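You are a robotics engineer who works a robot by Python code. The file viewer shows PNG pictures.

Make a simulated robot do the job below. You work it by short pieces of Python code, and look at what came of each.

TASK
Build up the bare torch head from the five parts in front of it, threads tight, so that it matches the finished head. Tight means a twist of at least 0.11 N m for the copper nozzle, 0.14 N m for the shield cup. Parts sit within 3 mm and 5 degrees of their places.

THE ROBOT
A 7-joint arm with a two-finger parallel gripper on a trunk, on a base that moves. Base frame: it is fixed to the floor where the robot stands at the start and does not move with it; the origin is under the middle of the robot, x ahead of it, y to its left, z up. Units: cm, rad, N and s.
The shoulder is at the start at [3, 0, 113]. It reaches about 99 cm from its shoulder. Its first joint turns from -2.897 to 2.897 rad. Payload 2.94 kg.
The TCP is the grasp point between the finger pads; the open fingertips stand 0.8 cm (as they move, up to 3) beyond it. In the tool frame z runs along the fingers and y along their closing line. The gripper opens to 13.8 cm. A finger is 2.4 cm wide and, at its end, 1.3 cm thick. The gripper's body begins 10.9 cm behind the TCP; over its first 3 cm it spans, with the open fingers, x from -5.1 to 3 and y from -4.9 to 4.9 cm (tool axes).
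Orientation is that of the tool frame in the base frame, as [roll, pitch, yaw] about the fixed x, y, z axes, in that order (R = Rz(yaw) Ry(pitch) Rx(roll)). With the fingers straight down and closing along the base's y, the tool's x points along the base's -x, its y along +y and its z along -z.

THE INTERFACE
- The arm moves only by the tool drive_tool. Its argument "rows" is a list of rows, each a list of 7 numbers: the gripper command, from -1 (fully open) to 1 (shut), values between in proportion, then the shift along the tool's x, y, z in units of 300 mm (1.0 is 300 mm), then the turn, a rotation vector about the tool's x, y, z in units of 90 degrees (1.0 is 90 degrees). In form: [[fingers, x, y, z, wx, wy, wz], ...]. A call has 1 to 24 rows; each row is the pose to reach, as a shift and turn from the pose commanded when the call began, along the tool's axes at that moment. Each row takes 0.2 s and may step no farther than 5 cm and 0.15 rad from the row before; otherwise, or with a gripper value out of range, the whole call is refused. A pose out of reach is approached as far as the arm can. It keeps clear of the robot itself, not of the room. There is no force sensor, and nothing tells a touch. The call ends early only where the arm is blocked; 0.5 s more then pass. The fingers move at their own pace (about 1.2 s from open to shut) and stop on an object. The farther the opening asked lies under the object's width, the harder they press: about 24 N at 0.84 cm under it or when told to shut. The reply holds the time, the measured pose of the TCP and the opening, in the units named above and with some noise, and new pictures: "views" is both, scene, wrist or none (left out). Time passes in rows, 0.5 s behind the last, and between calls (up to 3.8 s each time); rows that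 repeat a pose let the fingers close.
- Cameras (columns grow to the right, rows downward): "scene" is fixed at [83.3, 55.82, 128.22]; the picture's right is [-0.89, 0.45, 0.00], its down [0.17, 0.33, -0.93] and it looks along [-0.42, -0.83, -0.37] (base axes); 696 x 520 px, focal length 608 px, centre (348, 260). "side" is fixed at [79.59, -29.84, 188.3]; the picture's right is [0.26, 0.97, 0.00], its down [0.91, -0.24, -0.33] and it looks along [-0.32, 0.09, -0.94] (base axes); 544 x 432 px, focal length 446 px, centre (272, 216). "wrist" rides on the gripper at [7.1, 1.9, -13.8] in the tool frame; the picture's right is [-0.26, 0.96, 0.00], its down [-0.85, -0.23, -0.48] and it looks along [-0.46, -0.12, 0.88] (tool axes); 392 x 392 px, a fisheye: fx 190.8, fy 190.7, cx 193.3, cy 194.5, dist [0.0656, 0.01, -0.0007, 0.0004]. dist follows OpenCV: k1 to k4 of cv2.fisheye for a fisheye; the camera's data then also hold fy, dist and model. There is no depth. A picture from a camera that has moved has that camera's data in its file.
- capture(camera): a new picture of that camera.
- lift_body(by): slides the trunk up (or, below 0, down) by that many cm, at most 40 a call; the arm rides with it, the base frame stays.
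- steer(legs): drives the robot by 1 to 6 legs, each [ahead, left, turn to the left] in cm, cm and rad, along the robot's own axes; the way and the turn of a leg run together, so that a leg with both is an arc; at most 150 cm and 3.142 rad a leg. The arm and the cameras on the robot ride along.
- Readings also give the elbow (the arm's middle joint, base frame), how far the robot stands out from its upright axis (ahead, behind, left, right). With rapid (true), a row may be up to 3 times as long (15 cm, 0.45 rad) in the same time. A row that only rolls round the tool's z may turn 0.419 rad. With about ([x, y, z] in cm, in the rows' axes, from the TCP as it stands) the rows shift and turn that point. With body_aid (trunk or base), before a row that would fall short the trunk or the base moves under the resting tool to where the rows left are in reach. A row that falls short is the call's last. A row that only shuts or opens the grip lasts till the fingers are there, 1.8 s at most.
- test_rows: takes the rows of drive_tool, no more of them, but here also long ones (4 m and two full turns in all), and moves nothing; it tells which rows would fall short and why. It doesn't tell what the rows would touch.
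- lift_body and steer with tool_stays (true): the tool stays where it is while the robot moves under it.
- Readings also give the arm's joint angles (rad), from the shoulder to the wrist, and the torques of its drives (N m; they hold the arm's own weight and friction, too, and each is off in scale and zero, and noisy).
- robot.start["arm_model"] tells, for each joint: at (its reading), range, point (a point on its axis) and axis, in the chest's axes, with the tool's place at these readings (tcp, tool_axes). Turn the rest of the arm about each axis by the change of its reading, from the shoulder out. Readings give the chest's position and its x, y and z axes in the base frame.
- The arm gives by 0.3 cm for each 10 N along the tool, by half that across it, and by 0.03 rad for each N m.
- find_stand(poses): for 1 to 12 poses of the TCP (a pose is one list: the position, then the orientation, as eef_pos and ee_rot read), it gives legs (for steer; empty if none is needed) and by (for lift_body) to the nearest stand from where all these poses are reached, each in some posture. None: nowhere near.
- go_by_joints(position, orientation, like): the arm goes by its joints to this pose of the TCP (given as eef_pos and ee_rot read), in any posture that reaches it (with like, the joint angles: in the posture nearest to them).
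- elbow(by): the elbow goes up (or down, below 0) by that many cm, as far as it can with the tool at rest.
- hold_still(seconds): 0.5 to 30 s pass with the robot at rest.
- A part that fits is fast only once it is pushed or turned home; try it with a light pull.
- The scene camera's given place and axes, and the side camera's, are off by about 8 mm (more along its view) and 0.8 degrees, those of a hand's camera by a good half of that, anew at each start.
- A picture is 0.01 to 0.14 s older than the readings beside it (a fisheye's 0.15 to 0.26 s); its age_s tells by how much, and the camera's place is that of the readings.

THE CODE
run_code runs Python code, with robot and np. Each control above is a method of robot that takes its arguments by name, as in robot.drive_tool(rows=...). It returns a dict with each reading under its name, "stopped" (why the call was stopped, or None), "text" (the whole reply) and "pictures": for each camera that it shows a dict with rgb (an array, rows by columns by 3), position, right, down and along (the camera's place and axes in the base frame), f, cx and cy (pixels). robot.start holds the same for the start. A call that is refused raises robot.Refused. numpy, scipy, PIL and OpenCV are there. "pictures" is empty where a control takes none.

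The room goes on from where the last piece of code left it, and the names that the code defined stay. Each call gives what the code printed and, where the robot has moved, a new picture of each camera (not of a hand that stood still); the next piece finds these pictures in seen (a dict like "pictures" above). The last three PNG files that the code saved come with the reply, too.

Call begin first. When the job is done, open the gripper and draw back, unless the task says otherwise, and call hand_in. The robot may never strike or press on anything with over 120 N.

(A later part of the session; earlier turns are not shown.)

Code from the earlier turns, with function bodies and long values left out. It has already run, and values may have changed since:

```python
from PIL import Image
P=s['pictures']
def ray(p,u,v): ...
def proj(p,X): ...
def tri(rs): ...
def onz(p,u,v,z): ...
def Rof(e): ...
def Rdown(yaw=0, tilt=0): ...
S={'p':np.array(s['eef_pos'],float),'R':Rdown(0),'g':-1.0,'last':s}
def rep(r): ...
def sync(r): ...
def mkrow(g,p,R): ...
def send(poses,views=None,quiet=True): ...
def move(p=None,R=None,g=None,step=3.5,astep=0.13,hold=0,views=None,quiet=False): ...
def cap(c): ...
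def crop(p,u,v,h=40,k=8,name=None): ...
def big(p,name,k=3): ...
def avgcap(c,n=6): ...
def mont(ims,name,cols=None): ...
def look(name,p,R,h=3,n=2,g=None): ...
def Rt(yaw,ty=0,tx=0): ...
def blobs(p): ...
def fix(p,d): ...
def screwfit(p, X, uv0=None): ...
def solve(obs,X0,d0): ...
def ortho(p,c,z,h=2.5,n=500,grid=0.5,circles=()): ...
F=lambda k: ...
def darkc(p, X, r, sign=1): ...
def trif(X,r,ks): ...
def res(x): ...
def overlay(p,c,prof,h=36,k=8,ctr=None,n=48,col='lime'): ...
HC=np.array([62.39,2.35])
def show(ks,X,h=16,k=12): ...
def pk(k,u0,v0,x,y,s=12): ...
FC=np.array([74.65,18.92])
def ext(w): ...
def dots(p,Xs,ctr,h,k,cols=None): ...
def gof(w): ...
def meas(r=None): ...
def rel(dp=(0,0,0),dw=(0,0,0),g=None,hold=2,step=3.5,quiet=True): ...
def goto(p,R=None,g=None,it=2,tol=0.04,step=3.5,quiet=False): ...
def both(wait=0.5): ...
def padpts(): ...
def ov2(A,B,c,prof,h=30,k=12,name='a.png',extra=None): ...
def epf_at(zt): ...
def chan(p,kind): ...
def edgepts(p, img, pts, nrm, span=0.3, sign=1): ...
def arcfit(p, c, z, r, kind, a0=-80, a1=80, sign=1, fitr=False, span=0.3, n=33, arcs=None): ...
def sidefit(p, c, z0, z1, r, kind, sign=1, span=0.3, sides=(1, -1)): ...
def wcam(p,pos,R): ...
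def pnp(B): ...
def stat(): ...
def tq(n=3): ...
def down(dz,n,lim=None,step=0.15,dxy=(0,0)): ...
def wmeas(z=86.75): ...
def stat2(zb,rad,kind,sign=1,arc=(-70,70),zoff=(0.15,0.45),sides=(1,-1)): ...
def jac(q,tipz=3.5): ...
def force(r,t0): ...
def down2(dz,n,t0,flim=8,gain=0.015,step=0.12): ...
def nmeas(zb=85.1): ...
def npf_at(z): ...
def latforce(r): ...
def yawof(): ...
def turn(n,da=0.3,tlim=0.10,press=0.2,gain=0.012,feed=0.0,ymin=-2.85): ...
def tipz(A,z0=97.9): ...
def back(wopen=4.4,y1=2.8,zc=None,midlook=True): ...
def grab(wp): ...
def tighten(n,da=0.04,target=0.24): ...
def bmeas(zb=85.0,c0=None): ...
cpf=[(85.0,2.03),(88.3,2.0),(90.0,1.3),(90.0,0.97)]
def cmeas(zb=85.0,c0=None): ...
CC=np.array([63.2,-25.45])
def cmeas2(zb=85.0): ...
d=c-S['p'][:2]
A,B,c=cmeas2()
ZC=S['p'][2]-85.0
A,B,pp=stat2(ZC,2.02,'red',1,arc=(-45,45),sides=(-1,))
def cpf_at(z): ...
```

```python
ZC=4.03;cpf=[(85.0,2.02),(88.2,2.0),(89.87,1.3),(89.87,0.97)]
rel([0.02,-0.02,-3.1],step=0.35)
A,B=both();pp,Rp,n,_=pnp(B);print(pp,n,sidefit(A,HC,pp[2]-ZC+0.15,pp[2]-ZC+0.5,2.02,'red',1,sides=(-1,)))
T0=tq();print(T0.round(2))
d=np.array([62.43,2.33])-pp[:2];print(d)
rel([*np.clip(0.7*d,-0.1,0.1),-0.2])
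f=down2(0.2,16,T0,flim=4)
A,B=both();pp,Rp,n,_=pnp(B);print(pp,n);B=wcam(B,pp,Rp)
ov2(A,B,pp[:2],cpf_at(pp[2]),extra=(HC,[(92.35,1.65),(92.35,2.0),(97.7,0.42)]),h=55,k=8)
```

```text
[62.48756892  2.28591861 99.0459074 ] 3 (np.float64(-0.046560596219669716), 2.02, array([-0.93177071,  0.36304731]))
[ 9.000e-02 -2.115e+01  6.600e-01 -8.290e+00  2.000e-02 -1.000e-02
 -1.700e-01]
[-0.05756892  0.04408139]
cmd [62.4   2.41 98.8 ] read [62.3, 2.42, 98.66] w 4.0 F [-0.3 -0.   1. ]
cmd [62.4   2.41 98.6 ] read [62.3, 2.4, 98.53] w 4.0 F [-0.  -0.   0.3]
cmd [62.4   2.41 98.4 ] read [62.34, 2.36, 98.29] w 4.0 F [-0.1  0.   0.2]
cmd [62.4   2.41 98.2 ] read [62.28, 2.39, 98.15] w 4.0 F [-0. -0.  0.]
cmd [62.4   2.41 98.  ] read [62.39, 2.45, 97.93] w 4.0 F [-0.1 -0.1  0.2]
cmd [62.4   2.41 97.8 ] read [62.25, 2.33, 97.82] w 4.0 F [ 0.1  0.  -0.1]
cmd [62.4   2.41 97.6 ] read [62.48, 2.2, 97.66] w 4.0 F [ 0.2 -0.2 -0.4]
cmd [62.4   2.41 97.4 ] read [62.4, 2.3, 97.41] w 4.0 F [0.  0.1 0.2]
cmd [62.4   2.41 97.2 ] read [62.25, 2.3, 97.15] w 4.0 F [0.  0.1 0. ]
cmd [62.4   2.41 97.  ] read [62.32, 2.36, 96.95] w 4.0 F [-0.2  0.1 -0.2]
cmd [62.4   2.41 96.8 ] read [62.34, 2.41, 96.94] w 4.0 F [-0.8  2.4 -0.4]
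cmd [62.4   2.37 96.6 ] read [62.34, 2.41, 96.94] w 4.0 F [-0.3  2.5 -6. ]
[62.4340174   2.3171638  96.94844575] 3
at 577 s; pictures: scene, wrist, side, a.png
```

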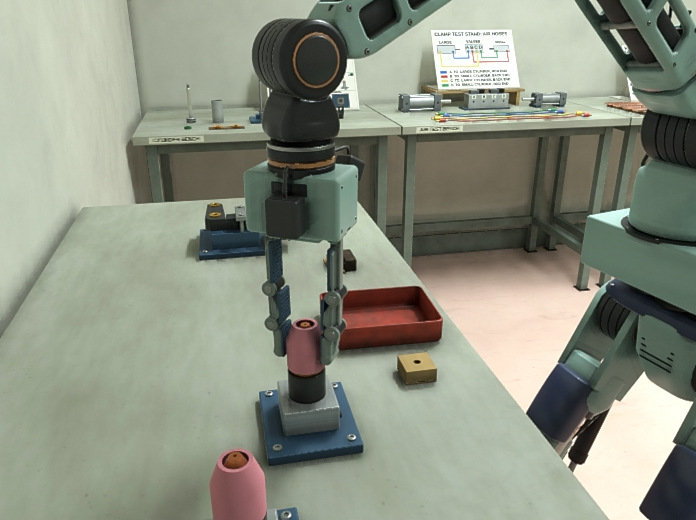

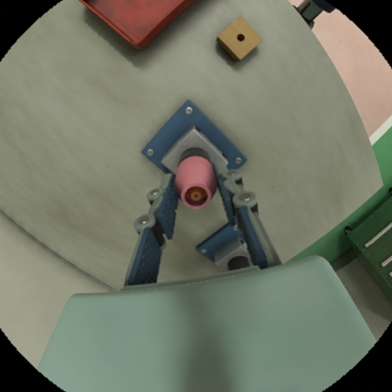

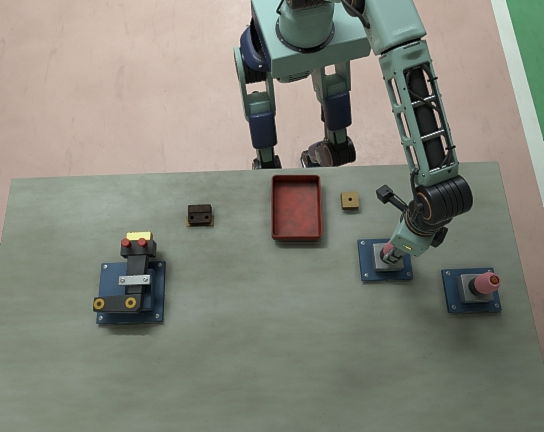

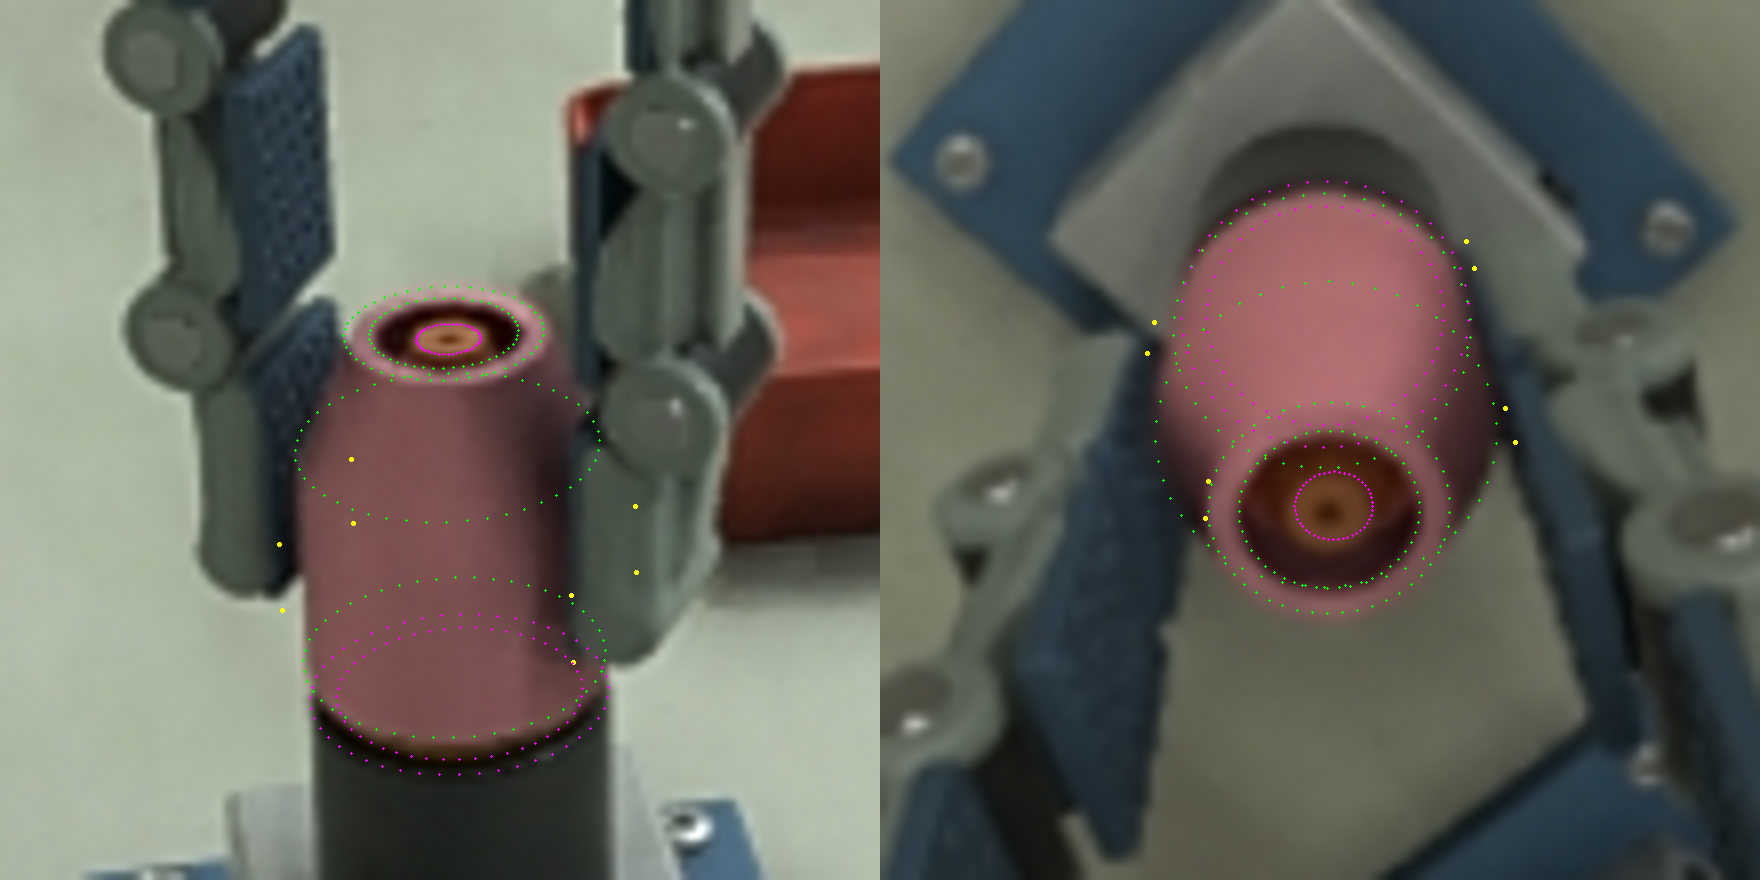

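```python
rel([0,-0.03,0.1])
turn(12,da=0.3,feed=0.12,tlim=0.12)
def rimz(A,z0=97.6):
    # height of the cup's mouth from its near and far inner edge
    best=[]
    c,rr,e=arcfit(A,HC,z0,0.97,'G',-180,180,sign=-1,n=60,span=0.35)
    d=HC-A['position'][:2];L=np.linalg.norm(d);return z0-((c-HC)@d/L)*(z0-A['position'][2])/L
A=back(wopen=5.8);print(rimz(A))
A2,B=both();pp,Rp,n,_=pnp(B);B=wcam(B,pp,Rp)
mont([overlay(A,HC,cpf_at(96.9),45,9),overlay(B,pp[:2],cpf_at(96.9),45,9)],'a.png')
```

```text
yaw 0.50 lag -0.000 cmd [62.4   2.34 96.69] read [62.35, 2.41, 96.92] w 3.95 F [-0.2  0.8] t2 -18.5 t7 0.04
yaw 0.20 lag 0.003 cmd [62.4   2.34 96.69] read [62.34, 2.41, 96.92] w 3.95 F [-0.5 -0.2] t2 -19.2 t7 0.04
yaw -0.10 lag 0.003 cmd [62.4   2.34 96.7 ] read [62.33, 2.42, 96.91] w 3.95 F [-0.6 -0.6] t2 -19.2 t7 0.04
yaw -0.40 lag 0.000 cmd [62.4   2.34 96.7 ] read [62.35, 2.43, 96.9] w 3.95 F [0.5 0.9] t2 -17.9 t7 0.05
yaw -0.70 lag 0.002 cmd [62.4   2.34 96.69] read [62.35, 2.43, 96.89] w 3.95 F [-0.6 -0. ] t2 -17.4 t7 0.04
yaw -1.00 lag 0.004 cmd [62.4   2.34 96.69] read [62.35, 2.44, 96.89] w 3.95 F [-1.2  0. ] t2 -18.0 t7 0.04
yaw -1.30 lag 0.003 cmd [62.41  2.34 96.68] read [62.38, 2.34, 96.88] w 3.95 F [ 1.  -0.5] t2 -17.4 t7 0.03
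yaw -1.60 lag 0.000 cmd [62.41  2.34 96.68] read [62.38, 2.34, 96.87] w 3.95 F [-0.6 -0.2] t2 -18.1 t7 0.03
yaw -1.90 lag 0.002 cmd [62.41  2.34 96.67] read [62.38, 2.34, 96.87] w 3.95 F [-0.4 -0.2] t2 -17.8 t7 0.04
yaw -2.20 lag -0.002 cmd [62.41  2.34 96.67] read [62.38, 2.34, 96.86] w 3.95 F [-2.8  0.5] t2 -17.8 t7 0.07
yaw -2.50 lag -0.001 cmd [62.45  2.34 96.66] read [62.39, 2.33, 96.85] w 3.95 F [-0.9 -0.2] t2 -17.7 t7 0.04
yaw -2.80 lag 0.002 cmd [62.45  2.34 96.65] read [62.39, 2.33, 96.84] w 3.95 F [-1.2 -0.8] t2 -17.5 t7 0.06
97.66506729985325
at 602 s; pictures: scene, wrist, side, a.png
```

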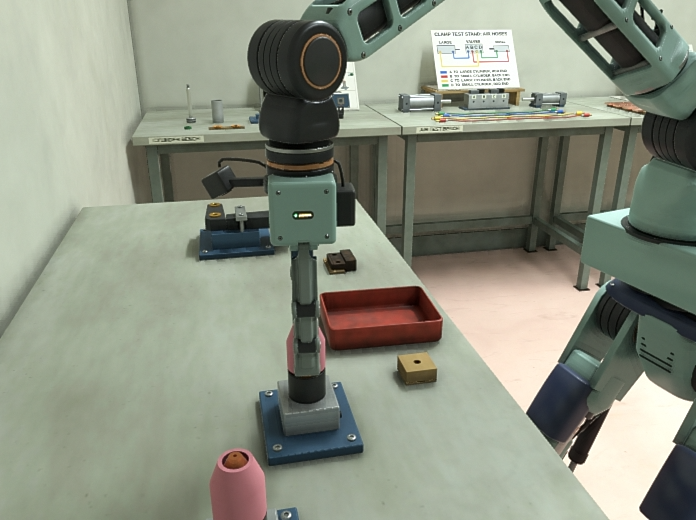

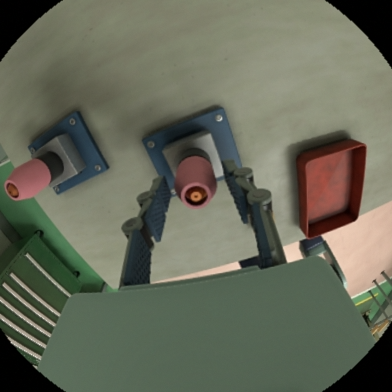

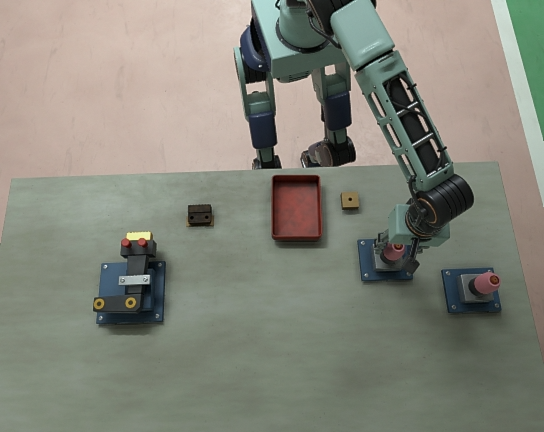

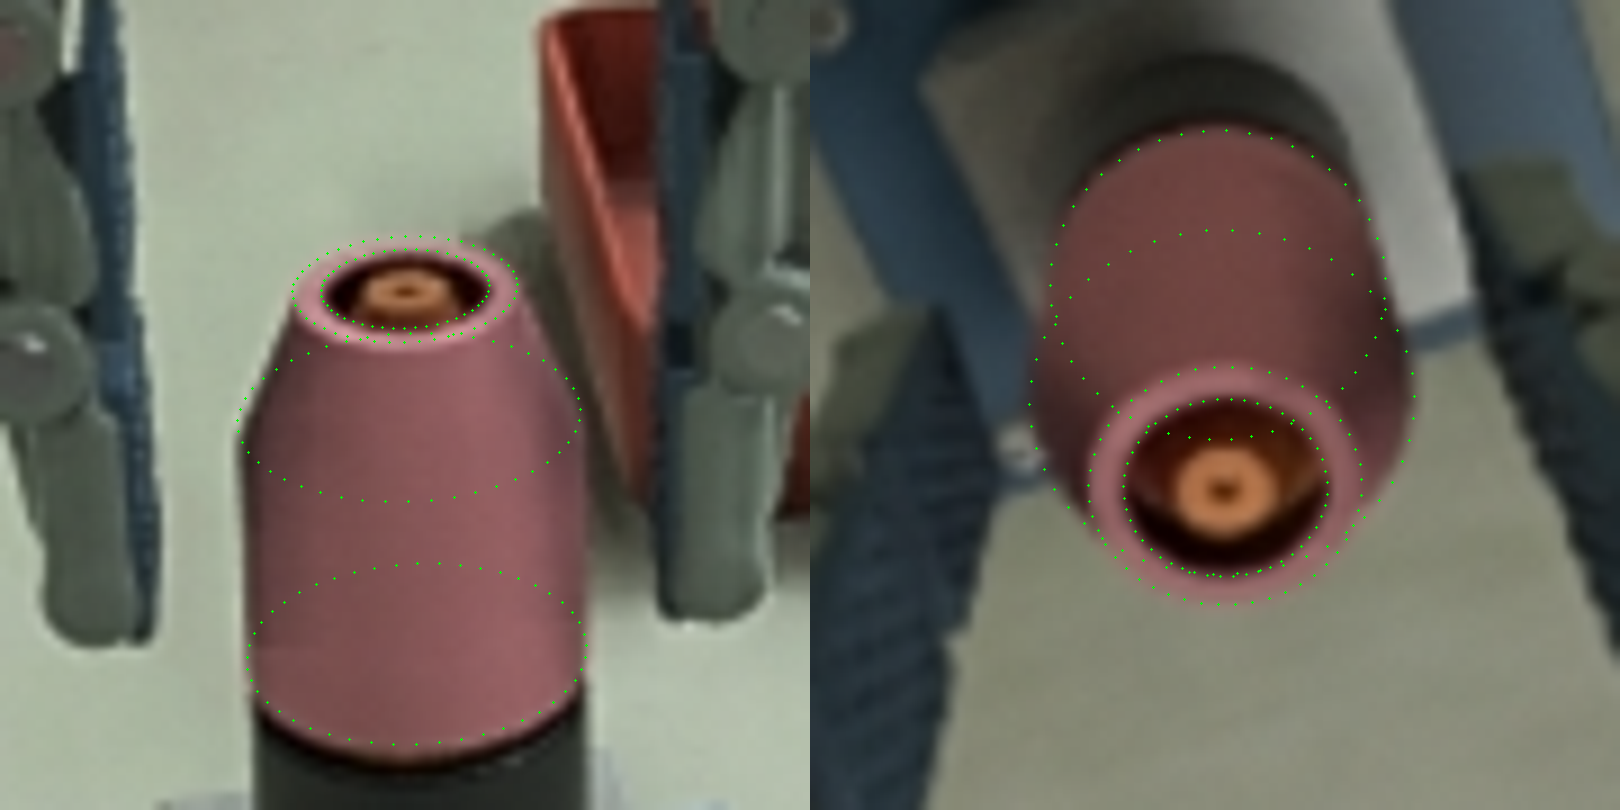

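```python
grab(4.02);rel([0,0,-0.18])
turn(14,da=0.4,feed=0.15,tlim=0.12)
```

```text
w 4.07
yaw 2.40 lag -0.000 cmd [62.4   2.4  96.66] read [62.37, 2.35, 96.78] w 4.07 F [-0.7  2.1] t2 -18.2 t7 0.05
yaw 2.00 lag -0.000 cmd [62.4   2.37 96.65] read [62.36, 2.33, 96.77] w 4.07 F [0.2 0.5] t2 -18.8 t7 0.02
yaw 1.60 lag 0.004 cmd [62.4   2.37 96.61] read [62.35, 2.33, 96.76] w 4.07 F [-2.2  0.1] t2 -18.2 t7 0.04
yaw 1.20 lag -0.001 cmd [62.43  2.37 96.58] read [62.34, 2.34, 96.75] w 4.07 F [-1.1  0.7] t2 -17.7 t7 0.04
yaw 0.80 lag -0.004 cmd [62.44  2.37 96.56] read [62.37, 2.36, 96.82] w 4.07 F [-0.2  0.4] t2 -18.5 t7 0.05
yaw 0.40 lag 0.001 cmd [62.44  2.37 96.56] read [62.37, 2.37, 96.81] w 4.07 F [0.3 0.4] t2 -17.5 t7 0.04
yaw -0.00 lag -0.004 cmd [62.44  2.37 96.57] read [62.37, 2.37, 96.8] w 4.07 F [ 0.9 -1.9] t2 -18.4 t7 0.06
yaw -0.40 lag 0.000 cmd [62.44  2.4  96.58] read [62.38, 2.38, 96.79] w 4.07 F [ 2.1 -0.4] t2 -17.4 t7 0.07
yaw -0.80 lag -0.001 cmd [62.42  2.4  96.57] read [62.38, 2.38, 96.78] w 4.07 F [0.3 0.6] t2 -18.1 t7 0.06
yaw -1.20 lag -0.002 cmd [62.42  2.4  96.57] read [62.39, 2.38, 96.77] w 4.07 F [-1.4 -1. ] t2 -17.8 t7 0.05
yaw -1.60 lag 0.003 cmd [62.43  2.4  96.56] read [62.4, 2.41, 96.75] w 4.07 F [ 1.8 -0.2] t2 -18.4 t7 0.05
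yaw -2.00 lag -0.003 cmd [62.41  2.4  96.55] read [62.4, 2.4, 96.74] w 4.07 F [0.2 0.2] t2 -17.0 t7 0.05
yaw -2.40 lag -0.004 cmd [62.41  2.4  96.54] read [62.4, 2.4, 96.73] w 4.07 F [-1.4  0.5] t2 -17.1 t7 0.05
yaw -2.80 lag -0.004 cmd [62.43  2.4  96.53] read [62.4, 2.39, 96.72] w 4.07 F [-0.7  0. ] t2 -17.6 t7 0.03
at 622 s; pictures: scene, wrist, side
```

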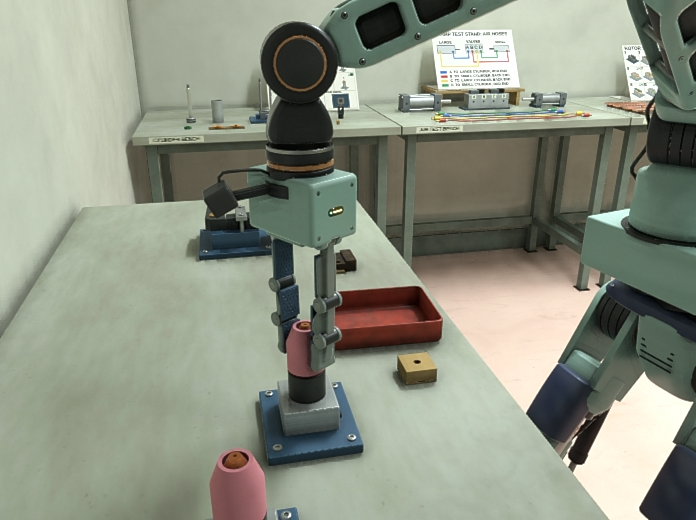

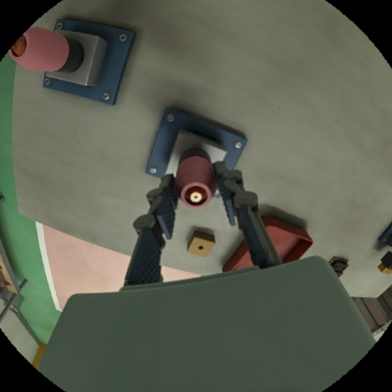

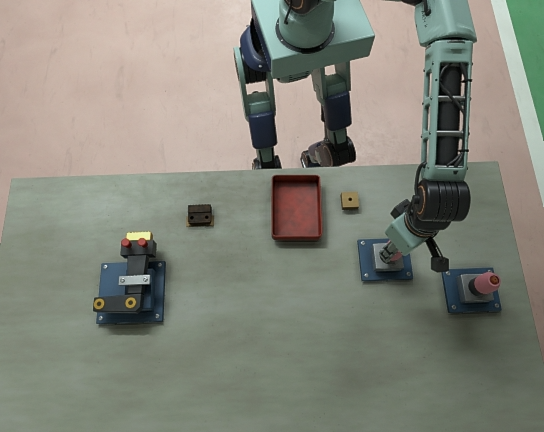

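```python
A=back(wopen=5.8);print(rimz(A,97.5))
grab(4.02);rel([0,0,-0.18])
turn(28,da=0.2,feed=0.15,tlim=0.11)
```

```text
97.53650845413533
w 4.09
yaw 2.60 lag 0.002 cmd [62.4   2.4  96.54] read [62.29, 2.41, 96.75] w 4.09 F [ 0.1 -0.3] t2 -18.5 t7 0.09
yaw 2.40 lag 0.001 cmd [62.4   2.4  96.54] read [62.29, 2.42, 96.75] w 4.09 F [-0.3 -0.3] t2 -18.3 t7 0.07
yaw 2.20 lag 0.004 cmd [62.4   2.4  96.54] read [62.29, 2.42, 96.75] w 4.09 F [-0.4  0. ] t2 -18.8 t7 0.06
yaw 2.00 lag 0.002 cmd [62.4   2.4  96.54] read [62.3, 2.42, 96.74] w 4.09 F [-3.4 -0.9] t2 -19.1 t7 0.04
yaw 1.80 lag -0.001 cmd [62.44  2.4  96.54] read [62.3, 2.42, 96.73] w 4.09 F [-0.5  0.4] t2 -18.8 t7 0.05
yaw 1.60 lag -0.001 cmd [62.44  2.4  96.53] read [62.31, 2.42, 96.73] w 4.09 F [-0.5  0.4] t2 -18.2 t7 0.04
yaw 1.40 lag -0.002 cmd [62.44  2.4  96.53] read [62.31, 2.42, 96.72] w 4.09 F [0.7 1.3] t2 -18.5 t7 0.06
yaw 1.20 lag -0.004 cmd [62.44  2.38 96.52] read [62.32, 2.42, 96.72] w 4.09 F [-0.4  0.6] t2 -18.4 t7 0.03
yaw 1.00 lag -0.006 cmd [62.44  2.38 96.52] read [62.32, 2.42, 96.71] w 4.09 F [-0.2  0.4] t2 -18.4 t7 0.07
yaw 0.80 lag -0.000 cmd [62.44  2.38 96.51] read [62.32, 2.41, 96.71] w 4.09 F [-0.2  0.5] t2 -18.4 t7 0.04
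yaw 0.60 lag -0.002 cmd [62.44  2.38 96.51] read [62.32, 2.41, 96.71] w 4.09 F [-0.4  0.6] t2 -18.5 t7 0.03
yaw 0.40 lag -0.000 cmd [62.44  2.38 96.5 ] read [62.4, 2.43, 96.57] w 4.09 F [ 0.5 -1.6] t2 -19.4 t7 0.01
yaw 0.20 lag -0.002 cmd [62.44  2.4  96.47] read [62.4, 2.43, 96.57] w 4.09 F [ 0.6 -2.2] t2 -18.7 t7 0.04
yaw -0.00 lag 0.002 cmd [62.44  2.43 96.43] read [62.39, 2.42, 96.56] w 4.09 F [-0.7 -1.6] t2 -17.8 t7 0.03
yaw -0.20 lag -0.005 cmd [62.44  2.45 96.4 ] read [62.39, 2.42, 96.55] w 4.09 F [ 0.7 -0.7] t2 -17.7 t7 0.04
yaw -0.40 lag -0.003 cmd [62.44  2.45 96.38] read [62.39, 2.42, 96.55] w 4.09 F [0.7 1.1] t2 -16.9 t7 0.05
yaw -0.60 lag -0.001 cmd [62.44  2.44 96.36] read [62.39, 2.42, 96.54] w 4.09 F [0.8 0.5] t2 -16.9 t7 0.05
yaw -0.80 lag 0.001 cmd [62.44  2.44 96.35] read [62.38, 2.42, 96.54] w 4.09 F [1.1 0.6] t2 -17.7 t7 0.02
yaw -1.00 lag -0.002 cmd [62.43  2.44 96.34] read [62.38, 2.42, 96.53] w 4.09 F [-0.3  1.4] t2 -17.4 t7 0.06
yaw -1.20 lag -0.004 cmd [62.43  2.42 96.33] read [62.39, 2.41, 96.53] w 4.09 F [0.3 0.6] t2 -17.2 t7 0.01
yaw -1.40 lag -0.003 cmd [62.43  2.42 96.33] read [62.38, 2.41, 96.52] w 4.09 F [-0.5 -1. ] t2 -16.6 t7 0.04
yaw -1.60 lag -0.005 cmd [62.43  2.43 96.32] read [62.38, 2.41, 96.52] w 4.09 F [-1.   1.1] t2 -16.9 t7 0.05
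yaw -1.80 lag -0.004 cmd [62.43  2.42 96.32] read [62.43, 2.44, 96.53] w 4.09 F [ 0.2 -0.7] t2 -15.8 t7 0.05
yaw -2.00 lag -0.005 cmd [62.43  2.42 96.31] read [62.43, 2.44, 96.53] w 4.09 F [1.  0.4] t2 -17.0 t7 0.05
yaw -2.20 lag -0.005 cmd [62.43  2.42 96.32] read [62.43, 2.44, 96.52] w 4.09 F [ 0.2 -0.8] t2 -16.9 t7 0.04
yaw -2.40 lag -0.005 cmd [62.43  2.42 96.31] read [62.42, 2.44, 96.52] w 4.09 F [ 0.3 -0.5] t2 -18.6 t7 0.06
yaw -2.60 lag -0.003 cmd [62.43  2.42 96.31] read [62.42, 2.44, 96.51] w 4.09 F [ 3.  -1.3] t2 -16.7 t7 0.04
yaw -2.80 lag -0.002 cmd [62.39  2.43 96.31] read [62.41, 2.45, 96.5] w 4.09 F [ 0.3 -1.4] t2 -15.7 t7 0.04
at 661 s; pictures: scene, wrist, side
```

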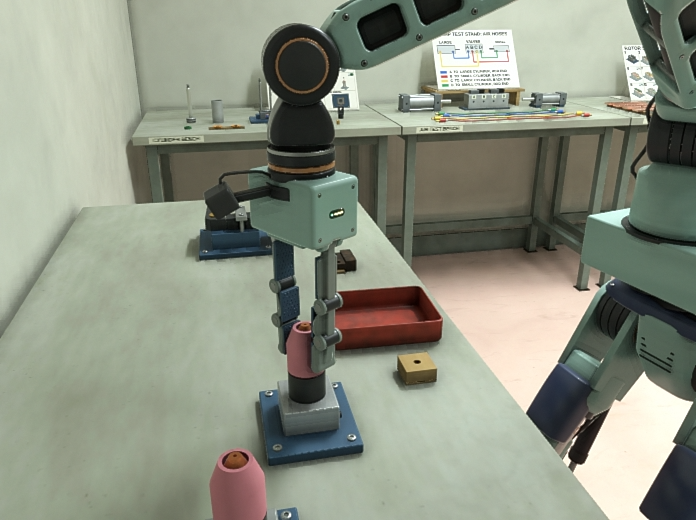

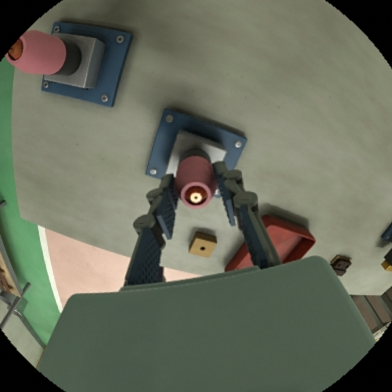

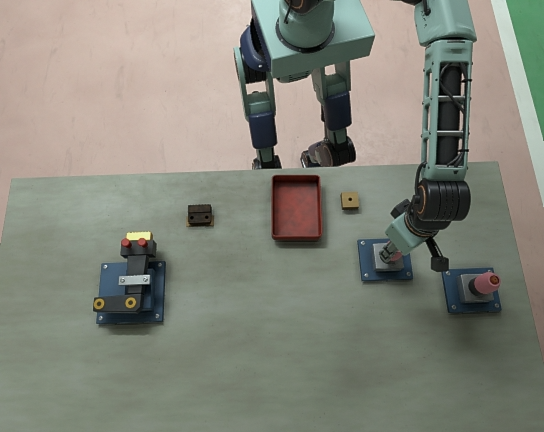

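```python
A=back(wopen=5.8,zc=96.55);print(rimz(A,97.4))
grab(4.02);rel([0,0,-0.15])
turn(28,da=0.2,feed=0.15,tlim=0.11,press=0.15)
```

```text
97.39654557024599
w 3.98
yaw 2.60 lag 0.003 cmd [62.4  2.4 96.4] read [62.33, 2.46, 96.54] w 3.98 F [ 1.4 -0.5] t2 -18.7 t7 0.06
yaw 2.40 lag -0.000 cmd [62.38  2.4  96.39] read [62.35, 2.48, 96.53] w 3.98 F [ 0.6 -0.6] t2 -18.7 t7 0.03
yaw 2.20 lag -0.001 cmd [62.38  2.4  96.38] read [62.35, 2.48, 96.53] w 3.98 F [-1.3 -1.2] t2 -18.6 t7 0.05
yaw 2.00 lag 0.002 cmd [62.4   2.41 96.38] read [62.37, 2.49, 96.52] w 3.98 F [ 0.9 -0.2] t2 -18.8 t7 0.03
yaw 1.80 lag 0.002 cmd [62.4   2.41 96.37] read [62.36, 2.49, 96.48] w 3.98 F [-0.6  0.7] t2 -18.2 t7 0.07
yaw 1.60 lag -0.002 cmd [62.4   2.41 96.36] read [62.38, 2.49, 96.47] w 3.98 F [-0.8  0.3] t2 -17.9 t7 0.04
yaw 1.40 lag 0.002 cmd [62.4   2.41 96.34] read [62.39, 2.49, 96.47] w 3.98 F [-1.3 -0.7] t2 -18.4 t7 0.04
yaw 1.20 lag 0.001 cmd [62.41  2.41 96.33] read [62.41, 2.48, 96.46] w 3.98 F [-1.4 -0.9] t2 -18.3 t7 0.04
yaw 1.00 lag -0.000 cmd [62.43  2.41 96.32] read [62.37, 2.57, 96.44] w 3.98 F [-0.6 -0. ] t2 -18.4 t7 0.07
yaw 0.80 lag 0.002 cmd [62.43  2.41 96.31] read [62.38, 2.56, 96.43] w 3.98 F [-0.8  0.5] t2 -18.5 t7 0.06
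yaw 0.60 lag -0.005 cmd [62.43  2.41 96.29] read [62.39, 2.55, 96.43] w 3.98 F [-0.2  0.2] t2 -17.6 t7 0.03
yaw 0.40 lag 0.002 cmd [62.43  2.41 96.28] read [62.39, 2.54, 96.42] w 3.98 F [-1.9  0.6] t2 -17.2 t7 0.08
yaw 0.20 lag -0.003 cmd [62.45  2.41 96.27] read [62.38, 2.52, 96.41] w 3.98 F [-1.8  0.8] t2 -17.2 t7 0.04
yaw -0.00 lag -0.001 cmd [62.48  2.41 96.27] read [62.45, 2.4, 96.47] w 3.98 F [-0.7 -0.4] t2 -16.8 t7 0.07
yaw -0.20 lag 0.000 cmd [62.48  2.41 96.27] read [62.43, 2.39, 96.46] w 3.98 F [-2.7 -0.4] t2 -16.8 t7 0.07
yaw -0.40 lag -0.002 cmd [62.51  2.41 96.28] read [62.43, 2.37, 96.45] w 3.98 F [-0.7  0.2] t2 -16.8 t7 0.02
yaw -0.60 lag -0.001 cmd [62.51  2.41 96.29] read [62.43, 2.36, 96.44] w 3.98 F [-0.5  0.2] t2 -16.8 t7 0.05
yaw -0.80 lag 0.001 cmd [62.51  2.41 96.29] read [62.42, 2.35, 96.44] w 3.98 F [0.8 1.7] t2 -18.6 t7 0.09
yaw -1.00 lag 0.007 cmd [62.51  2.39 96.28] read [62.38, 2.37, 96.43] w 3.98 F [0.4 0.1] t2 -18.3 t7 0.17
torque
at 694 s; pictures: scene, wrist, side
```

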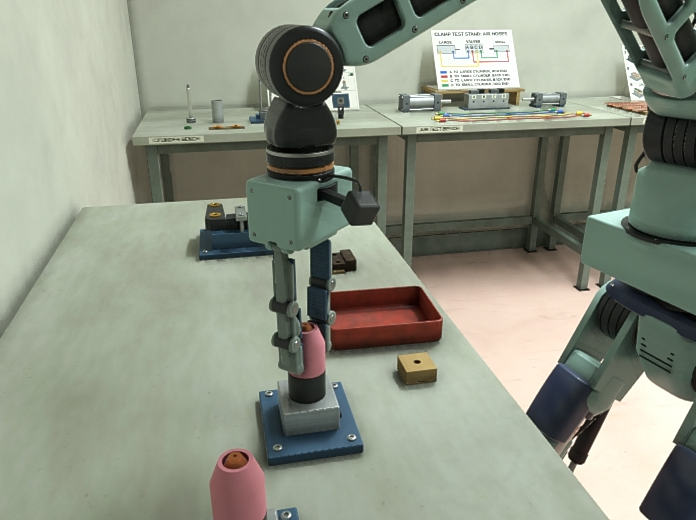

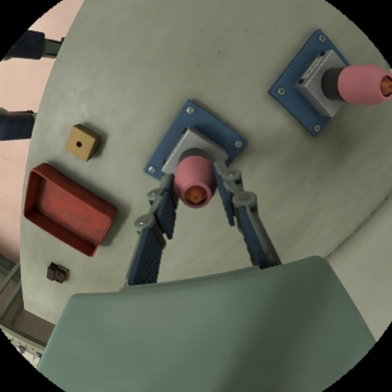

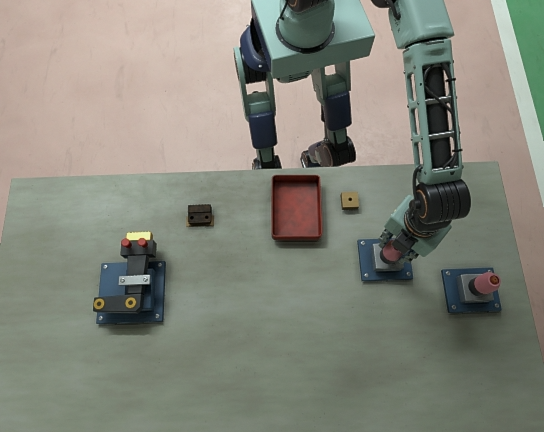

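```python
rel([0,0,0.1])
tighten(10,da=0.04,target=0.255)
print('held',tq(5)[6]+0.17)
```

```text
yaw -1.04 lag 0.005 w 3.98 F [0.8 2.3] t7 now 0.24 mean 0.210
yaw -1.08 lag 0.006 w 3.98 F [-0.   1.7] t7 now 0.24 mean 0.210
yaw -1.12 lag 0.004 w 3.98 F [-0.2  1.2] t7 now 0.23 mean 0.227
yaw -1.16 lag 0.007 w 3.98 F [-0.1  0.5] t7 now 0.28 mean 0.263
held 0.24200000000000002
at 703 s; pictures: scene, wrist, side
```

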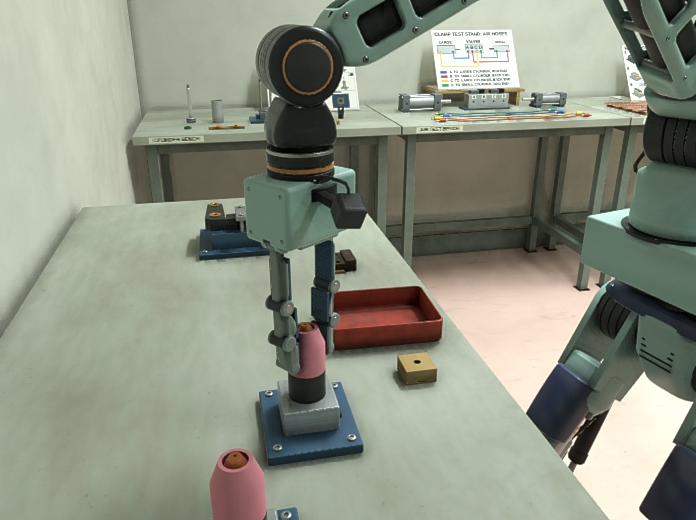

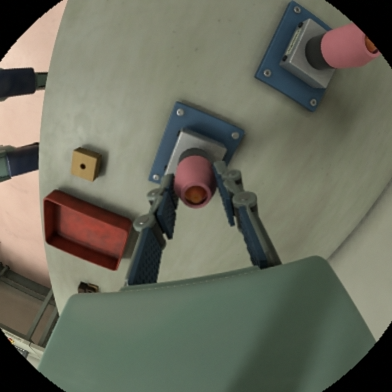

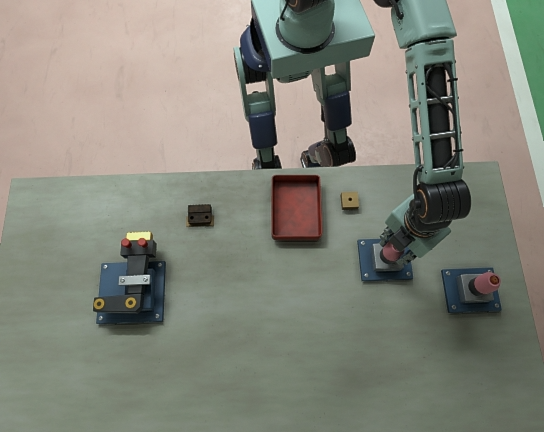

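```python
move(g=gof(7.0),hold=5,quiet=True)
rel([0,0,10],step=1.2)
move([55,-8,110],Rdown(0),g=-1,quiet=True)
move([50,8,112],Rdown(0),hold=2)
A,B=both();B=wcam(B,S['p'],S['R'])
def rimz2(A,C,z0=97.3):
    c,rr,e=arcfit(A,C,z0,0.97,'G',-180,180,sign=-1,n=60,span=0.35)
    d=C-A['position'][:2];L=np.linalg.norm(d);return z0-((c-C)@d/L)*(z0-A['position'][2])/L
f=darkc(A,[*FC,97.7],0.15);o,d=ray(A,*f[0]);t=((FC-o[:2])@d[:2])/(d[:2]@d[:2])
print('built rim',rimz2(A,HC),'tip',tipz(A,97.7)[0],'| finished rim',rimz2(A,FC),'tip',(o+t*d)[2])
pr=[(92.42,2.02),(97.3,1.3),(97.3,0.97),(97.7,0.42)]
mont([overlay(A,HC,pr,45,9),overlay(A,FC,pr,57,7),overlay(B,HC,pr,27,15),overlay(B,FC,pr,27,15)],'a.png',2)
D=np.abs(A['rgb'].astype(int)-P['scene']['rgb'].astype(int)).mean(2);Image.fromarray(np.clip(D*4,0,255).astype(np.uint8)).resize((1392,1040)).save('b.png')
```

```text
t 711.5 pos [49.84, 7.95, 111.84] rot [-3.136, 0.001, 3.136] w 13.77 stop None 
   q [-0.264, 0.278, -0.113, 1.611, 0.028, 1.255, 0.15] tau [0.34, -14.28, -0.04, -8.69, 0.09, 0.09, -0.21]
built rim 97.30726762922743 tip 97.69952694467284 | finished rim 97.21589697956462 tip 97.60549432127297
at 712 s; pictures: scene, wrist, side, a.png, b.png
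```

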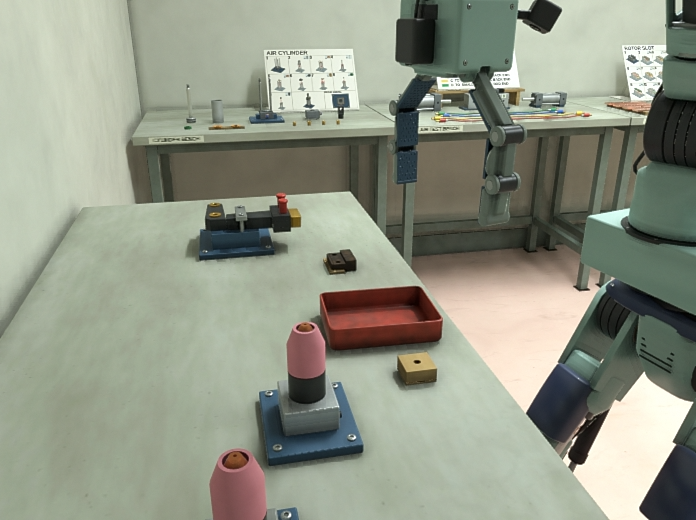

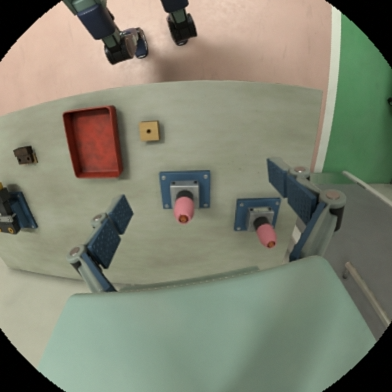

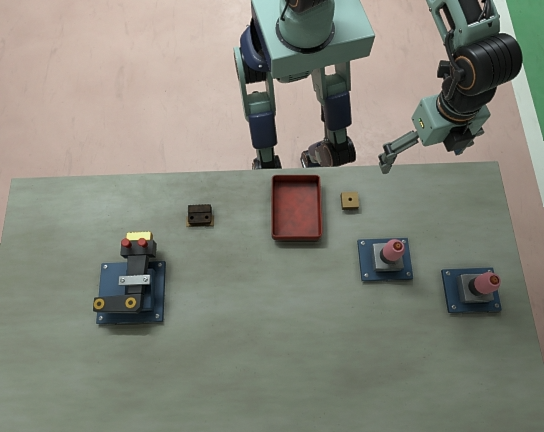

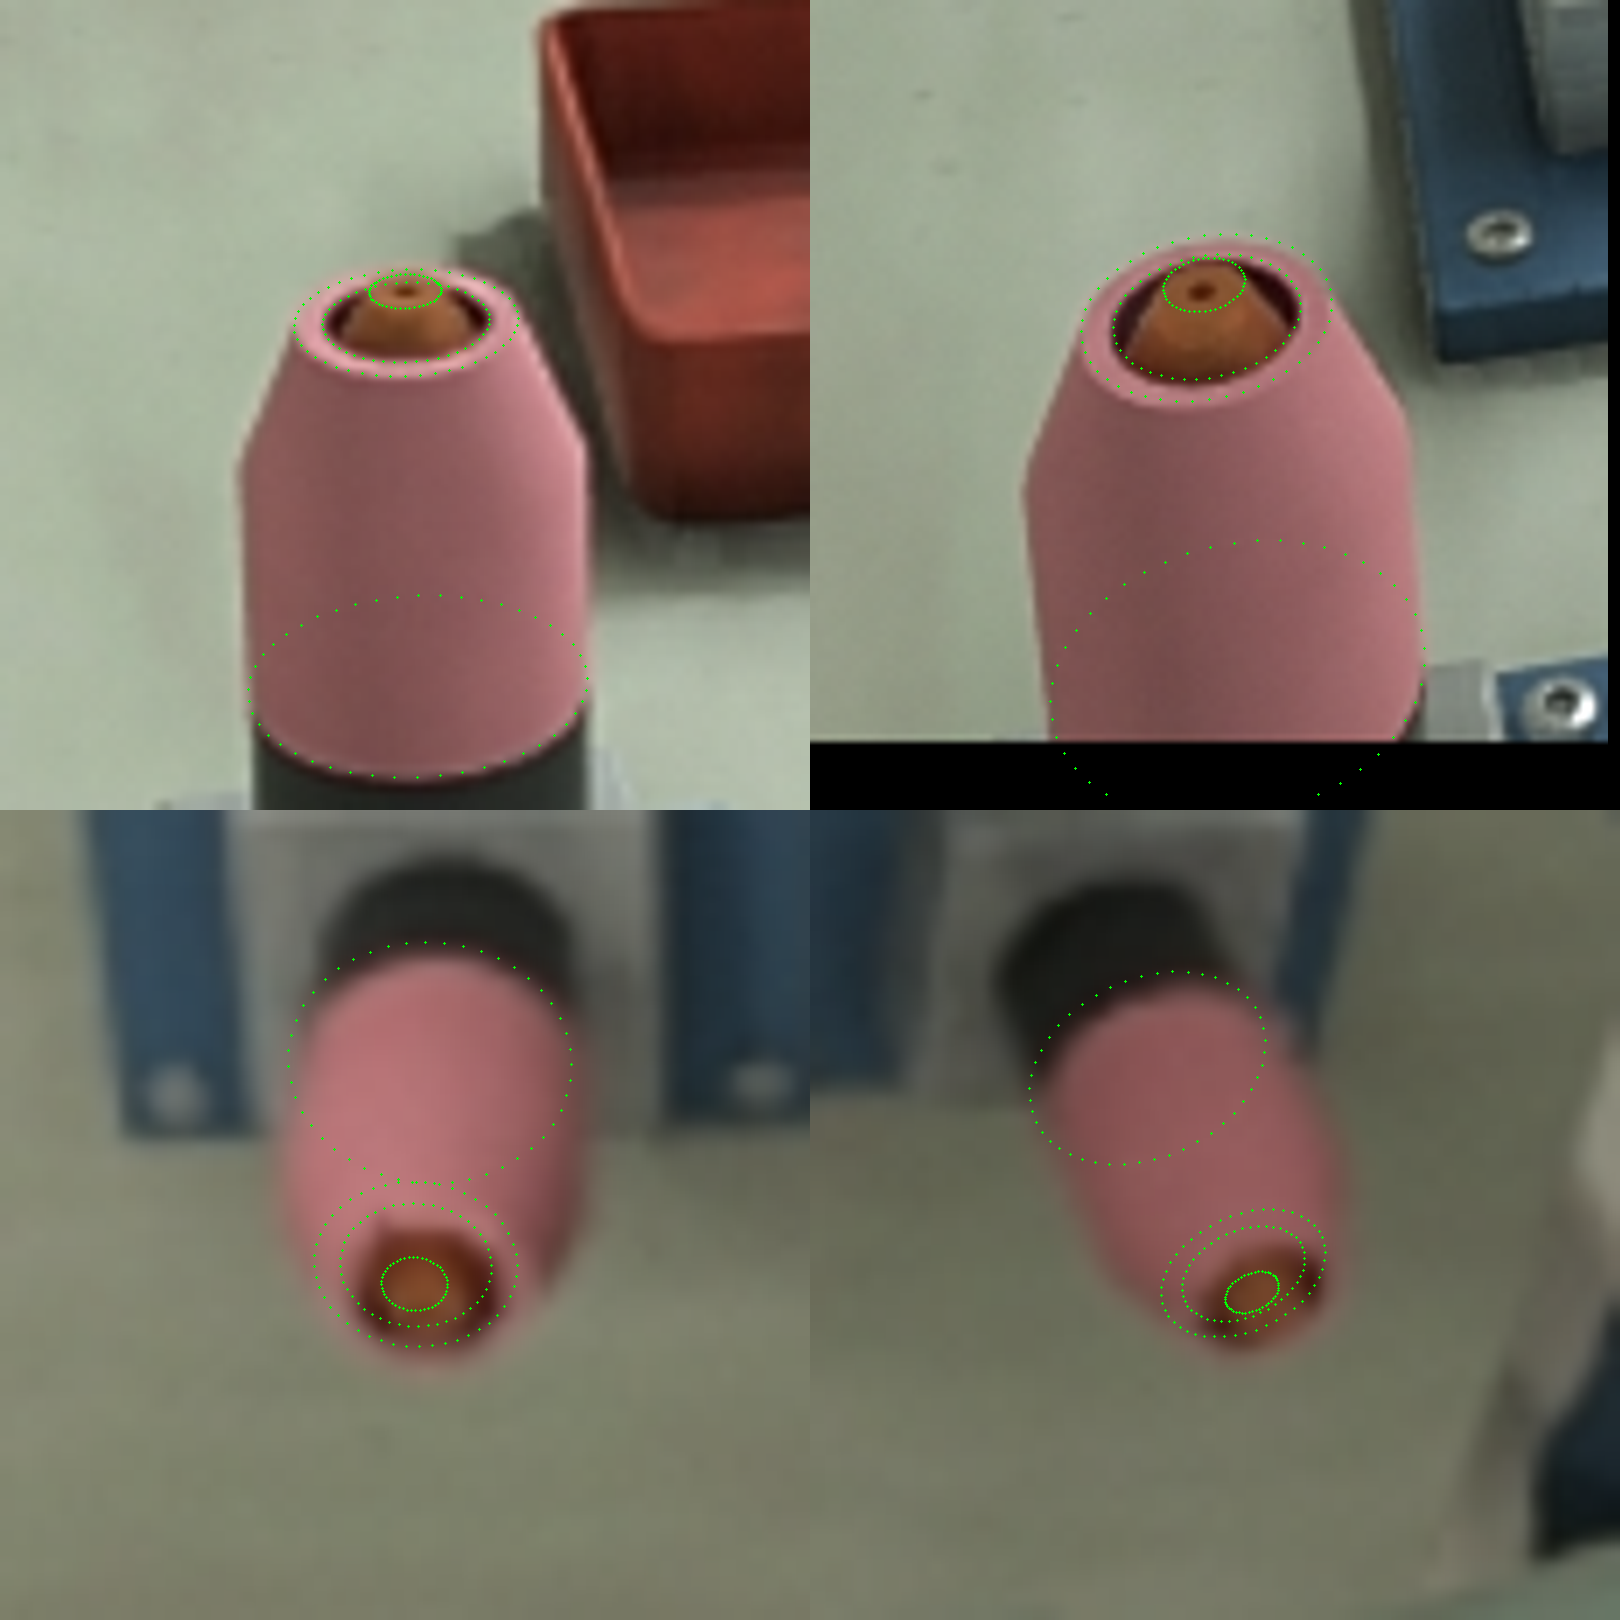

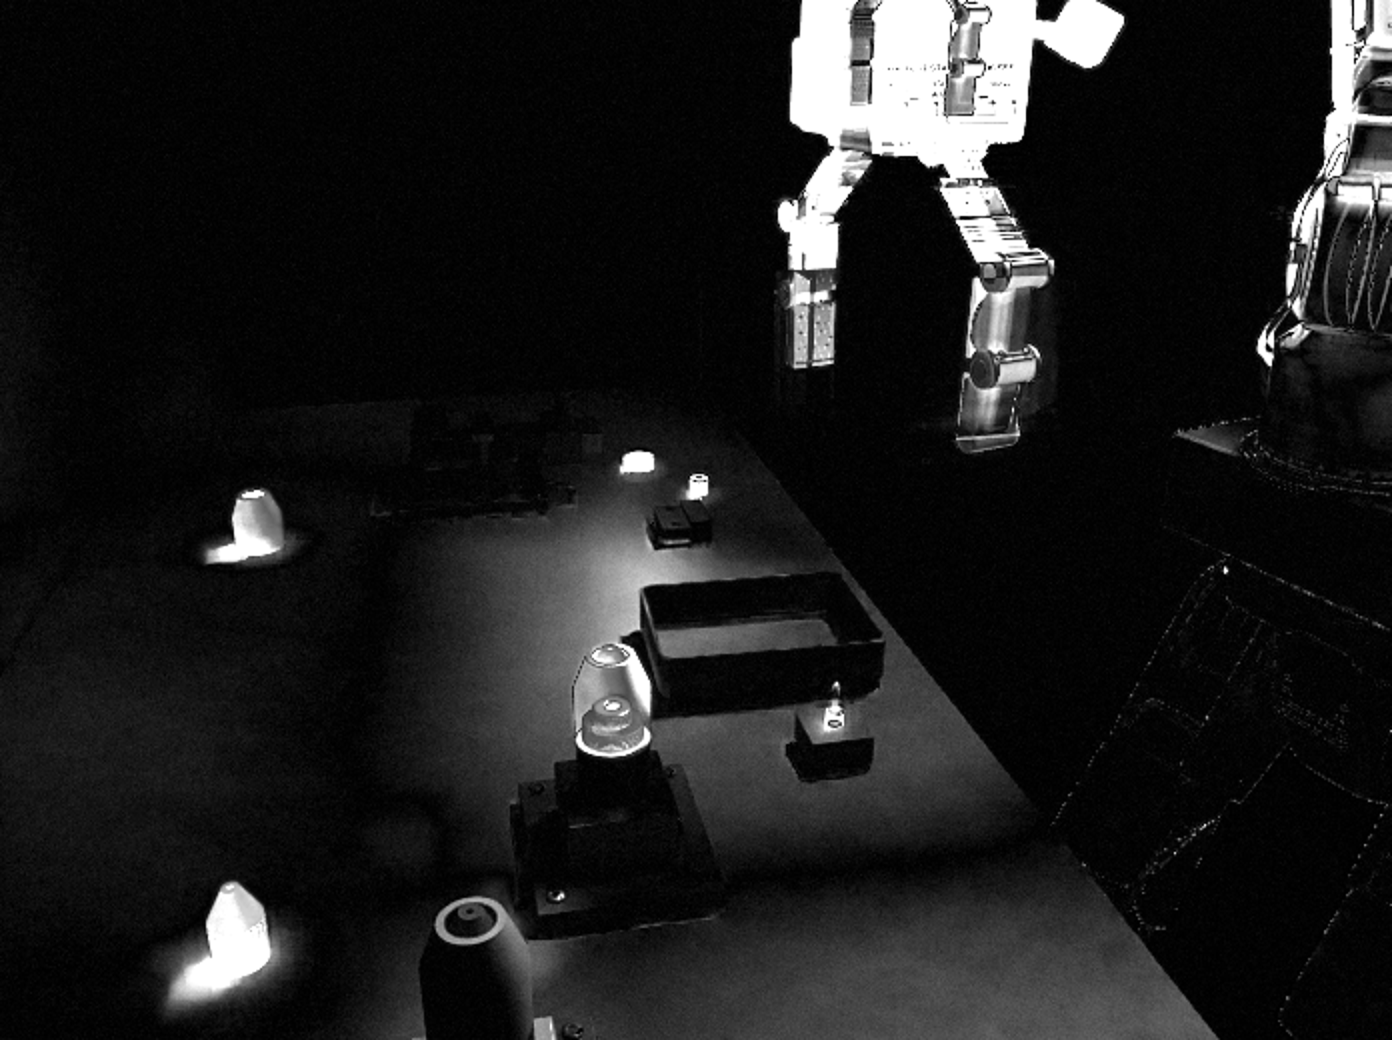

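Request:
hand_in()

```text
Handed in.
```

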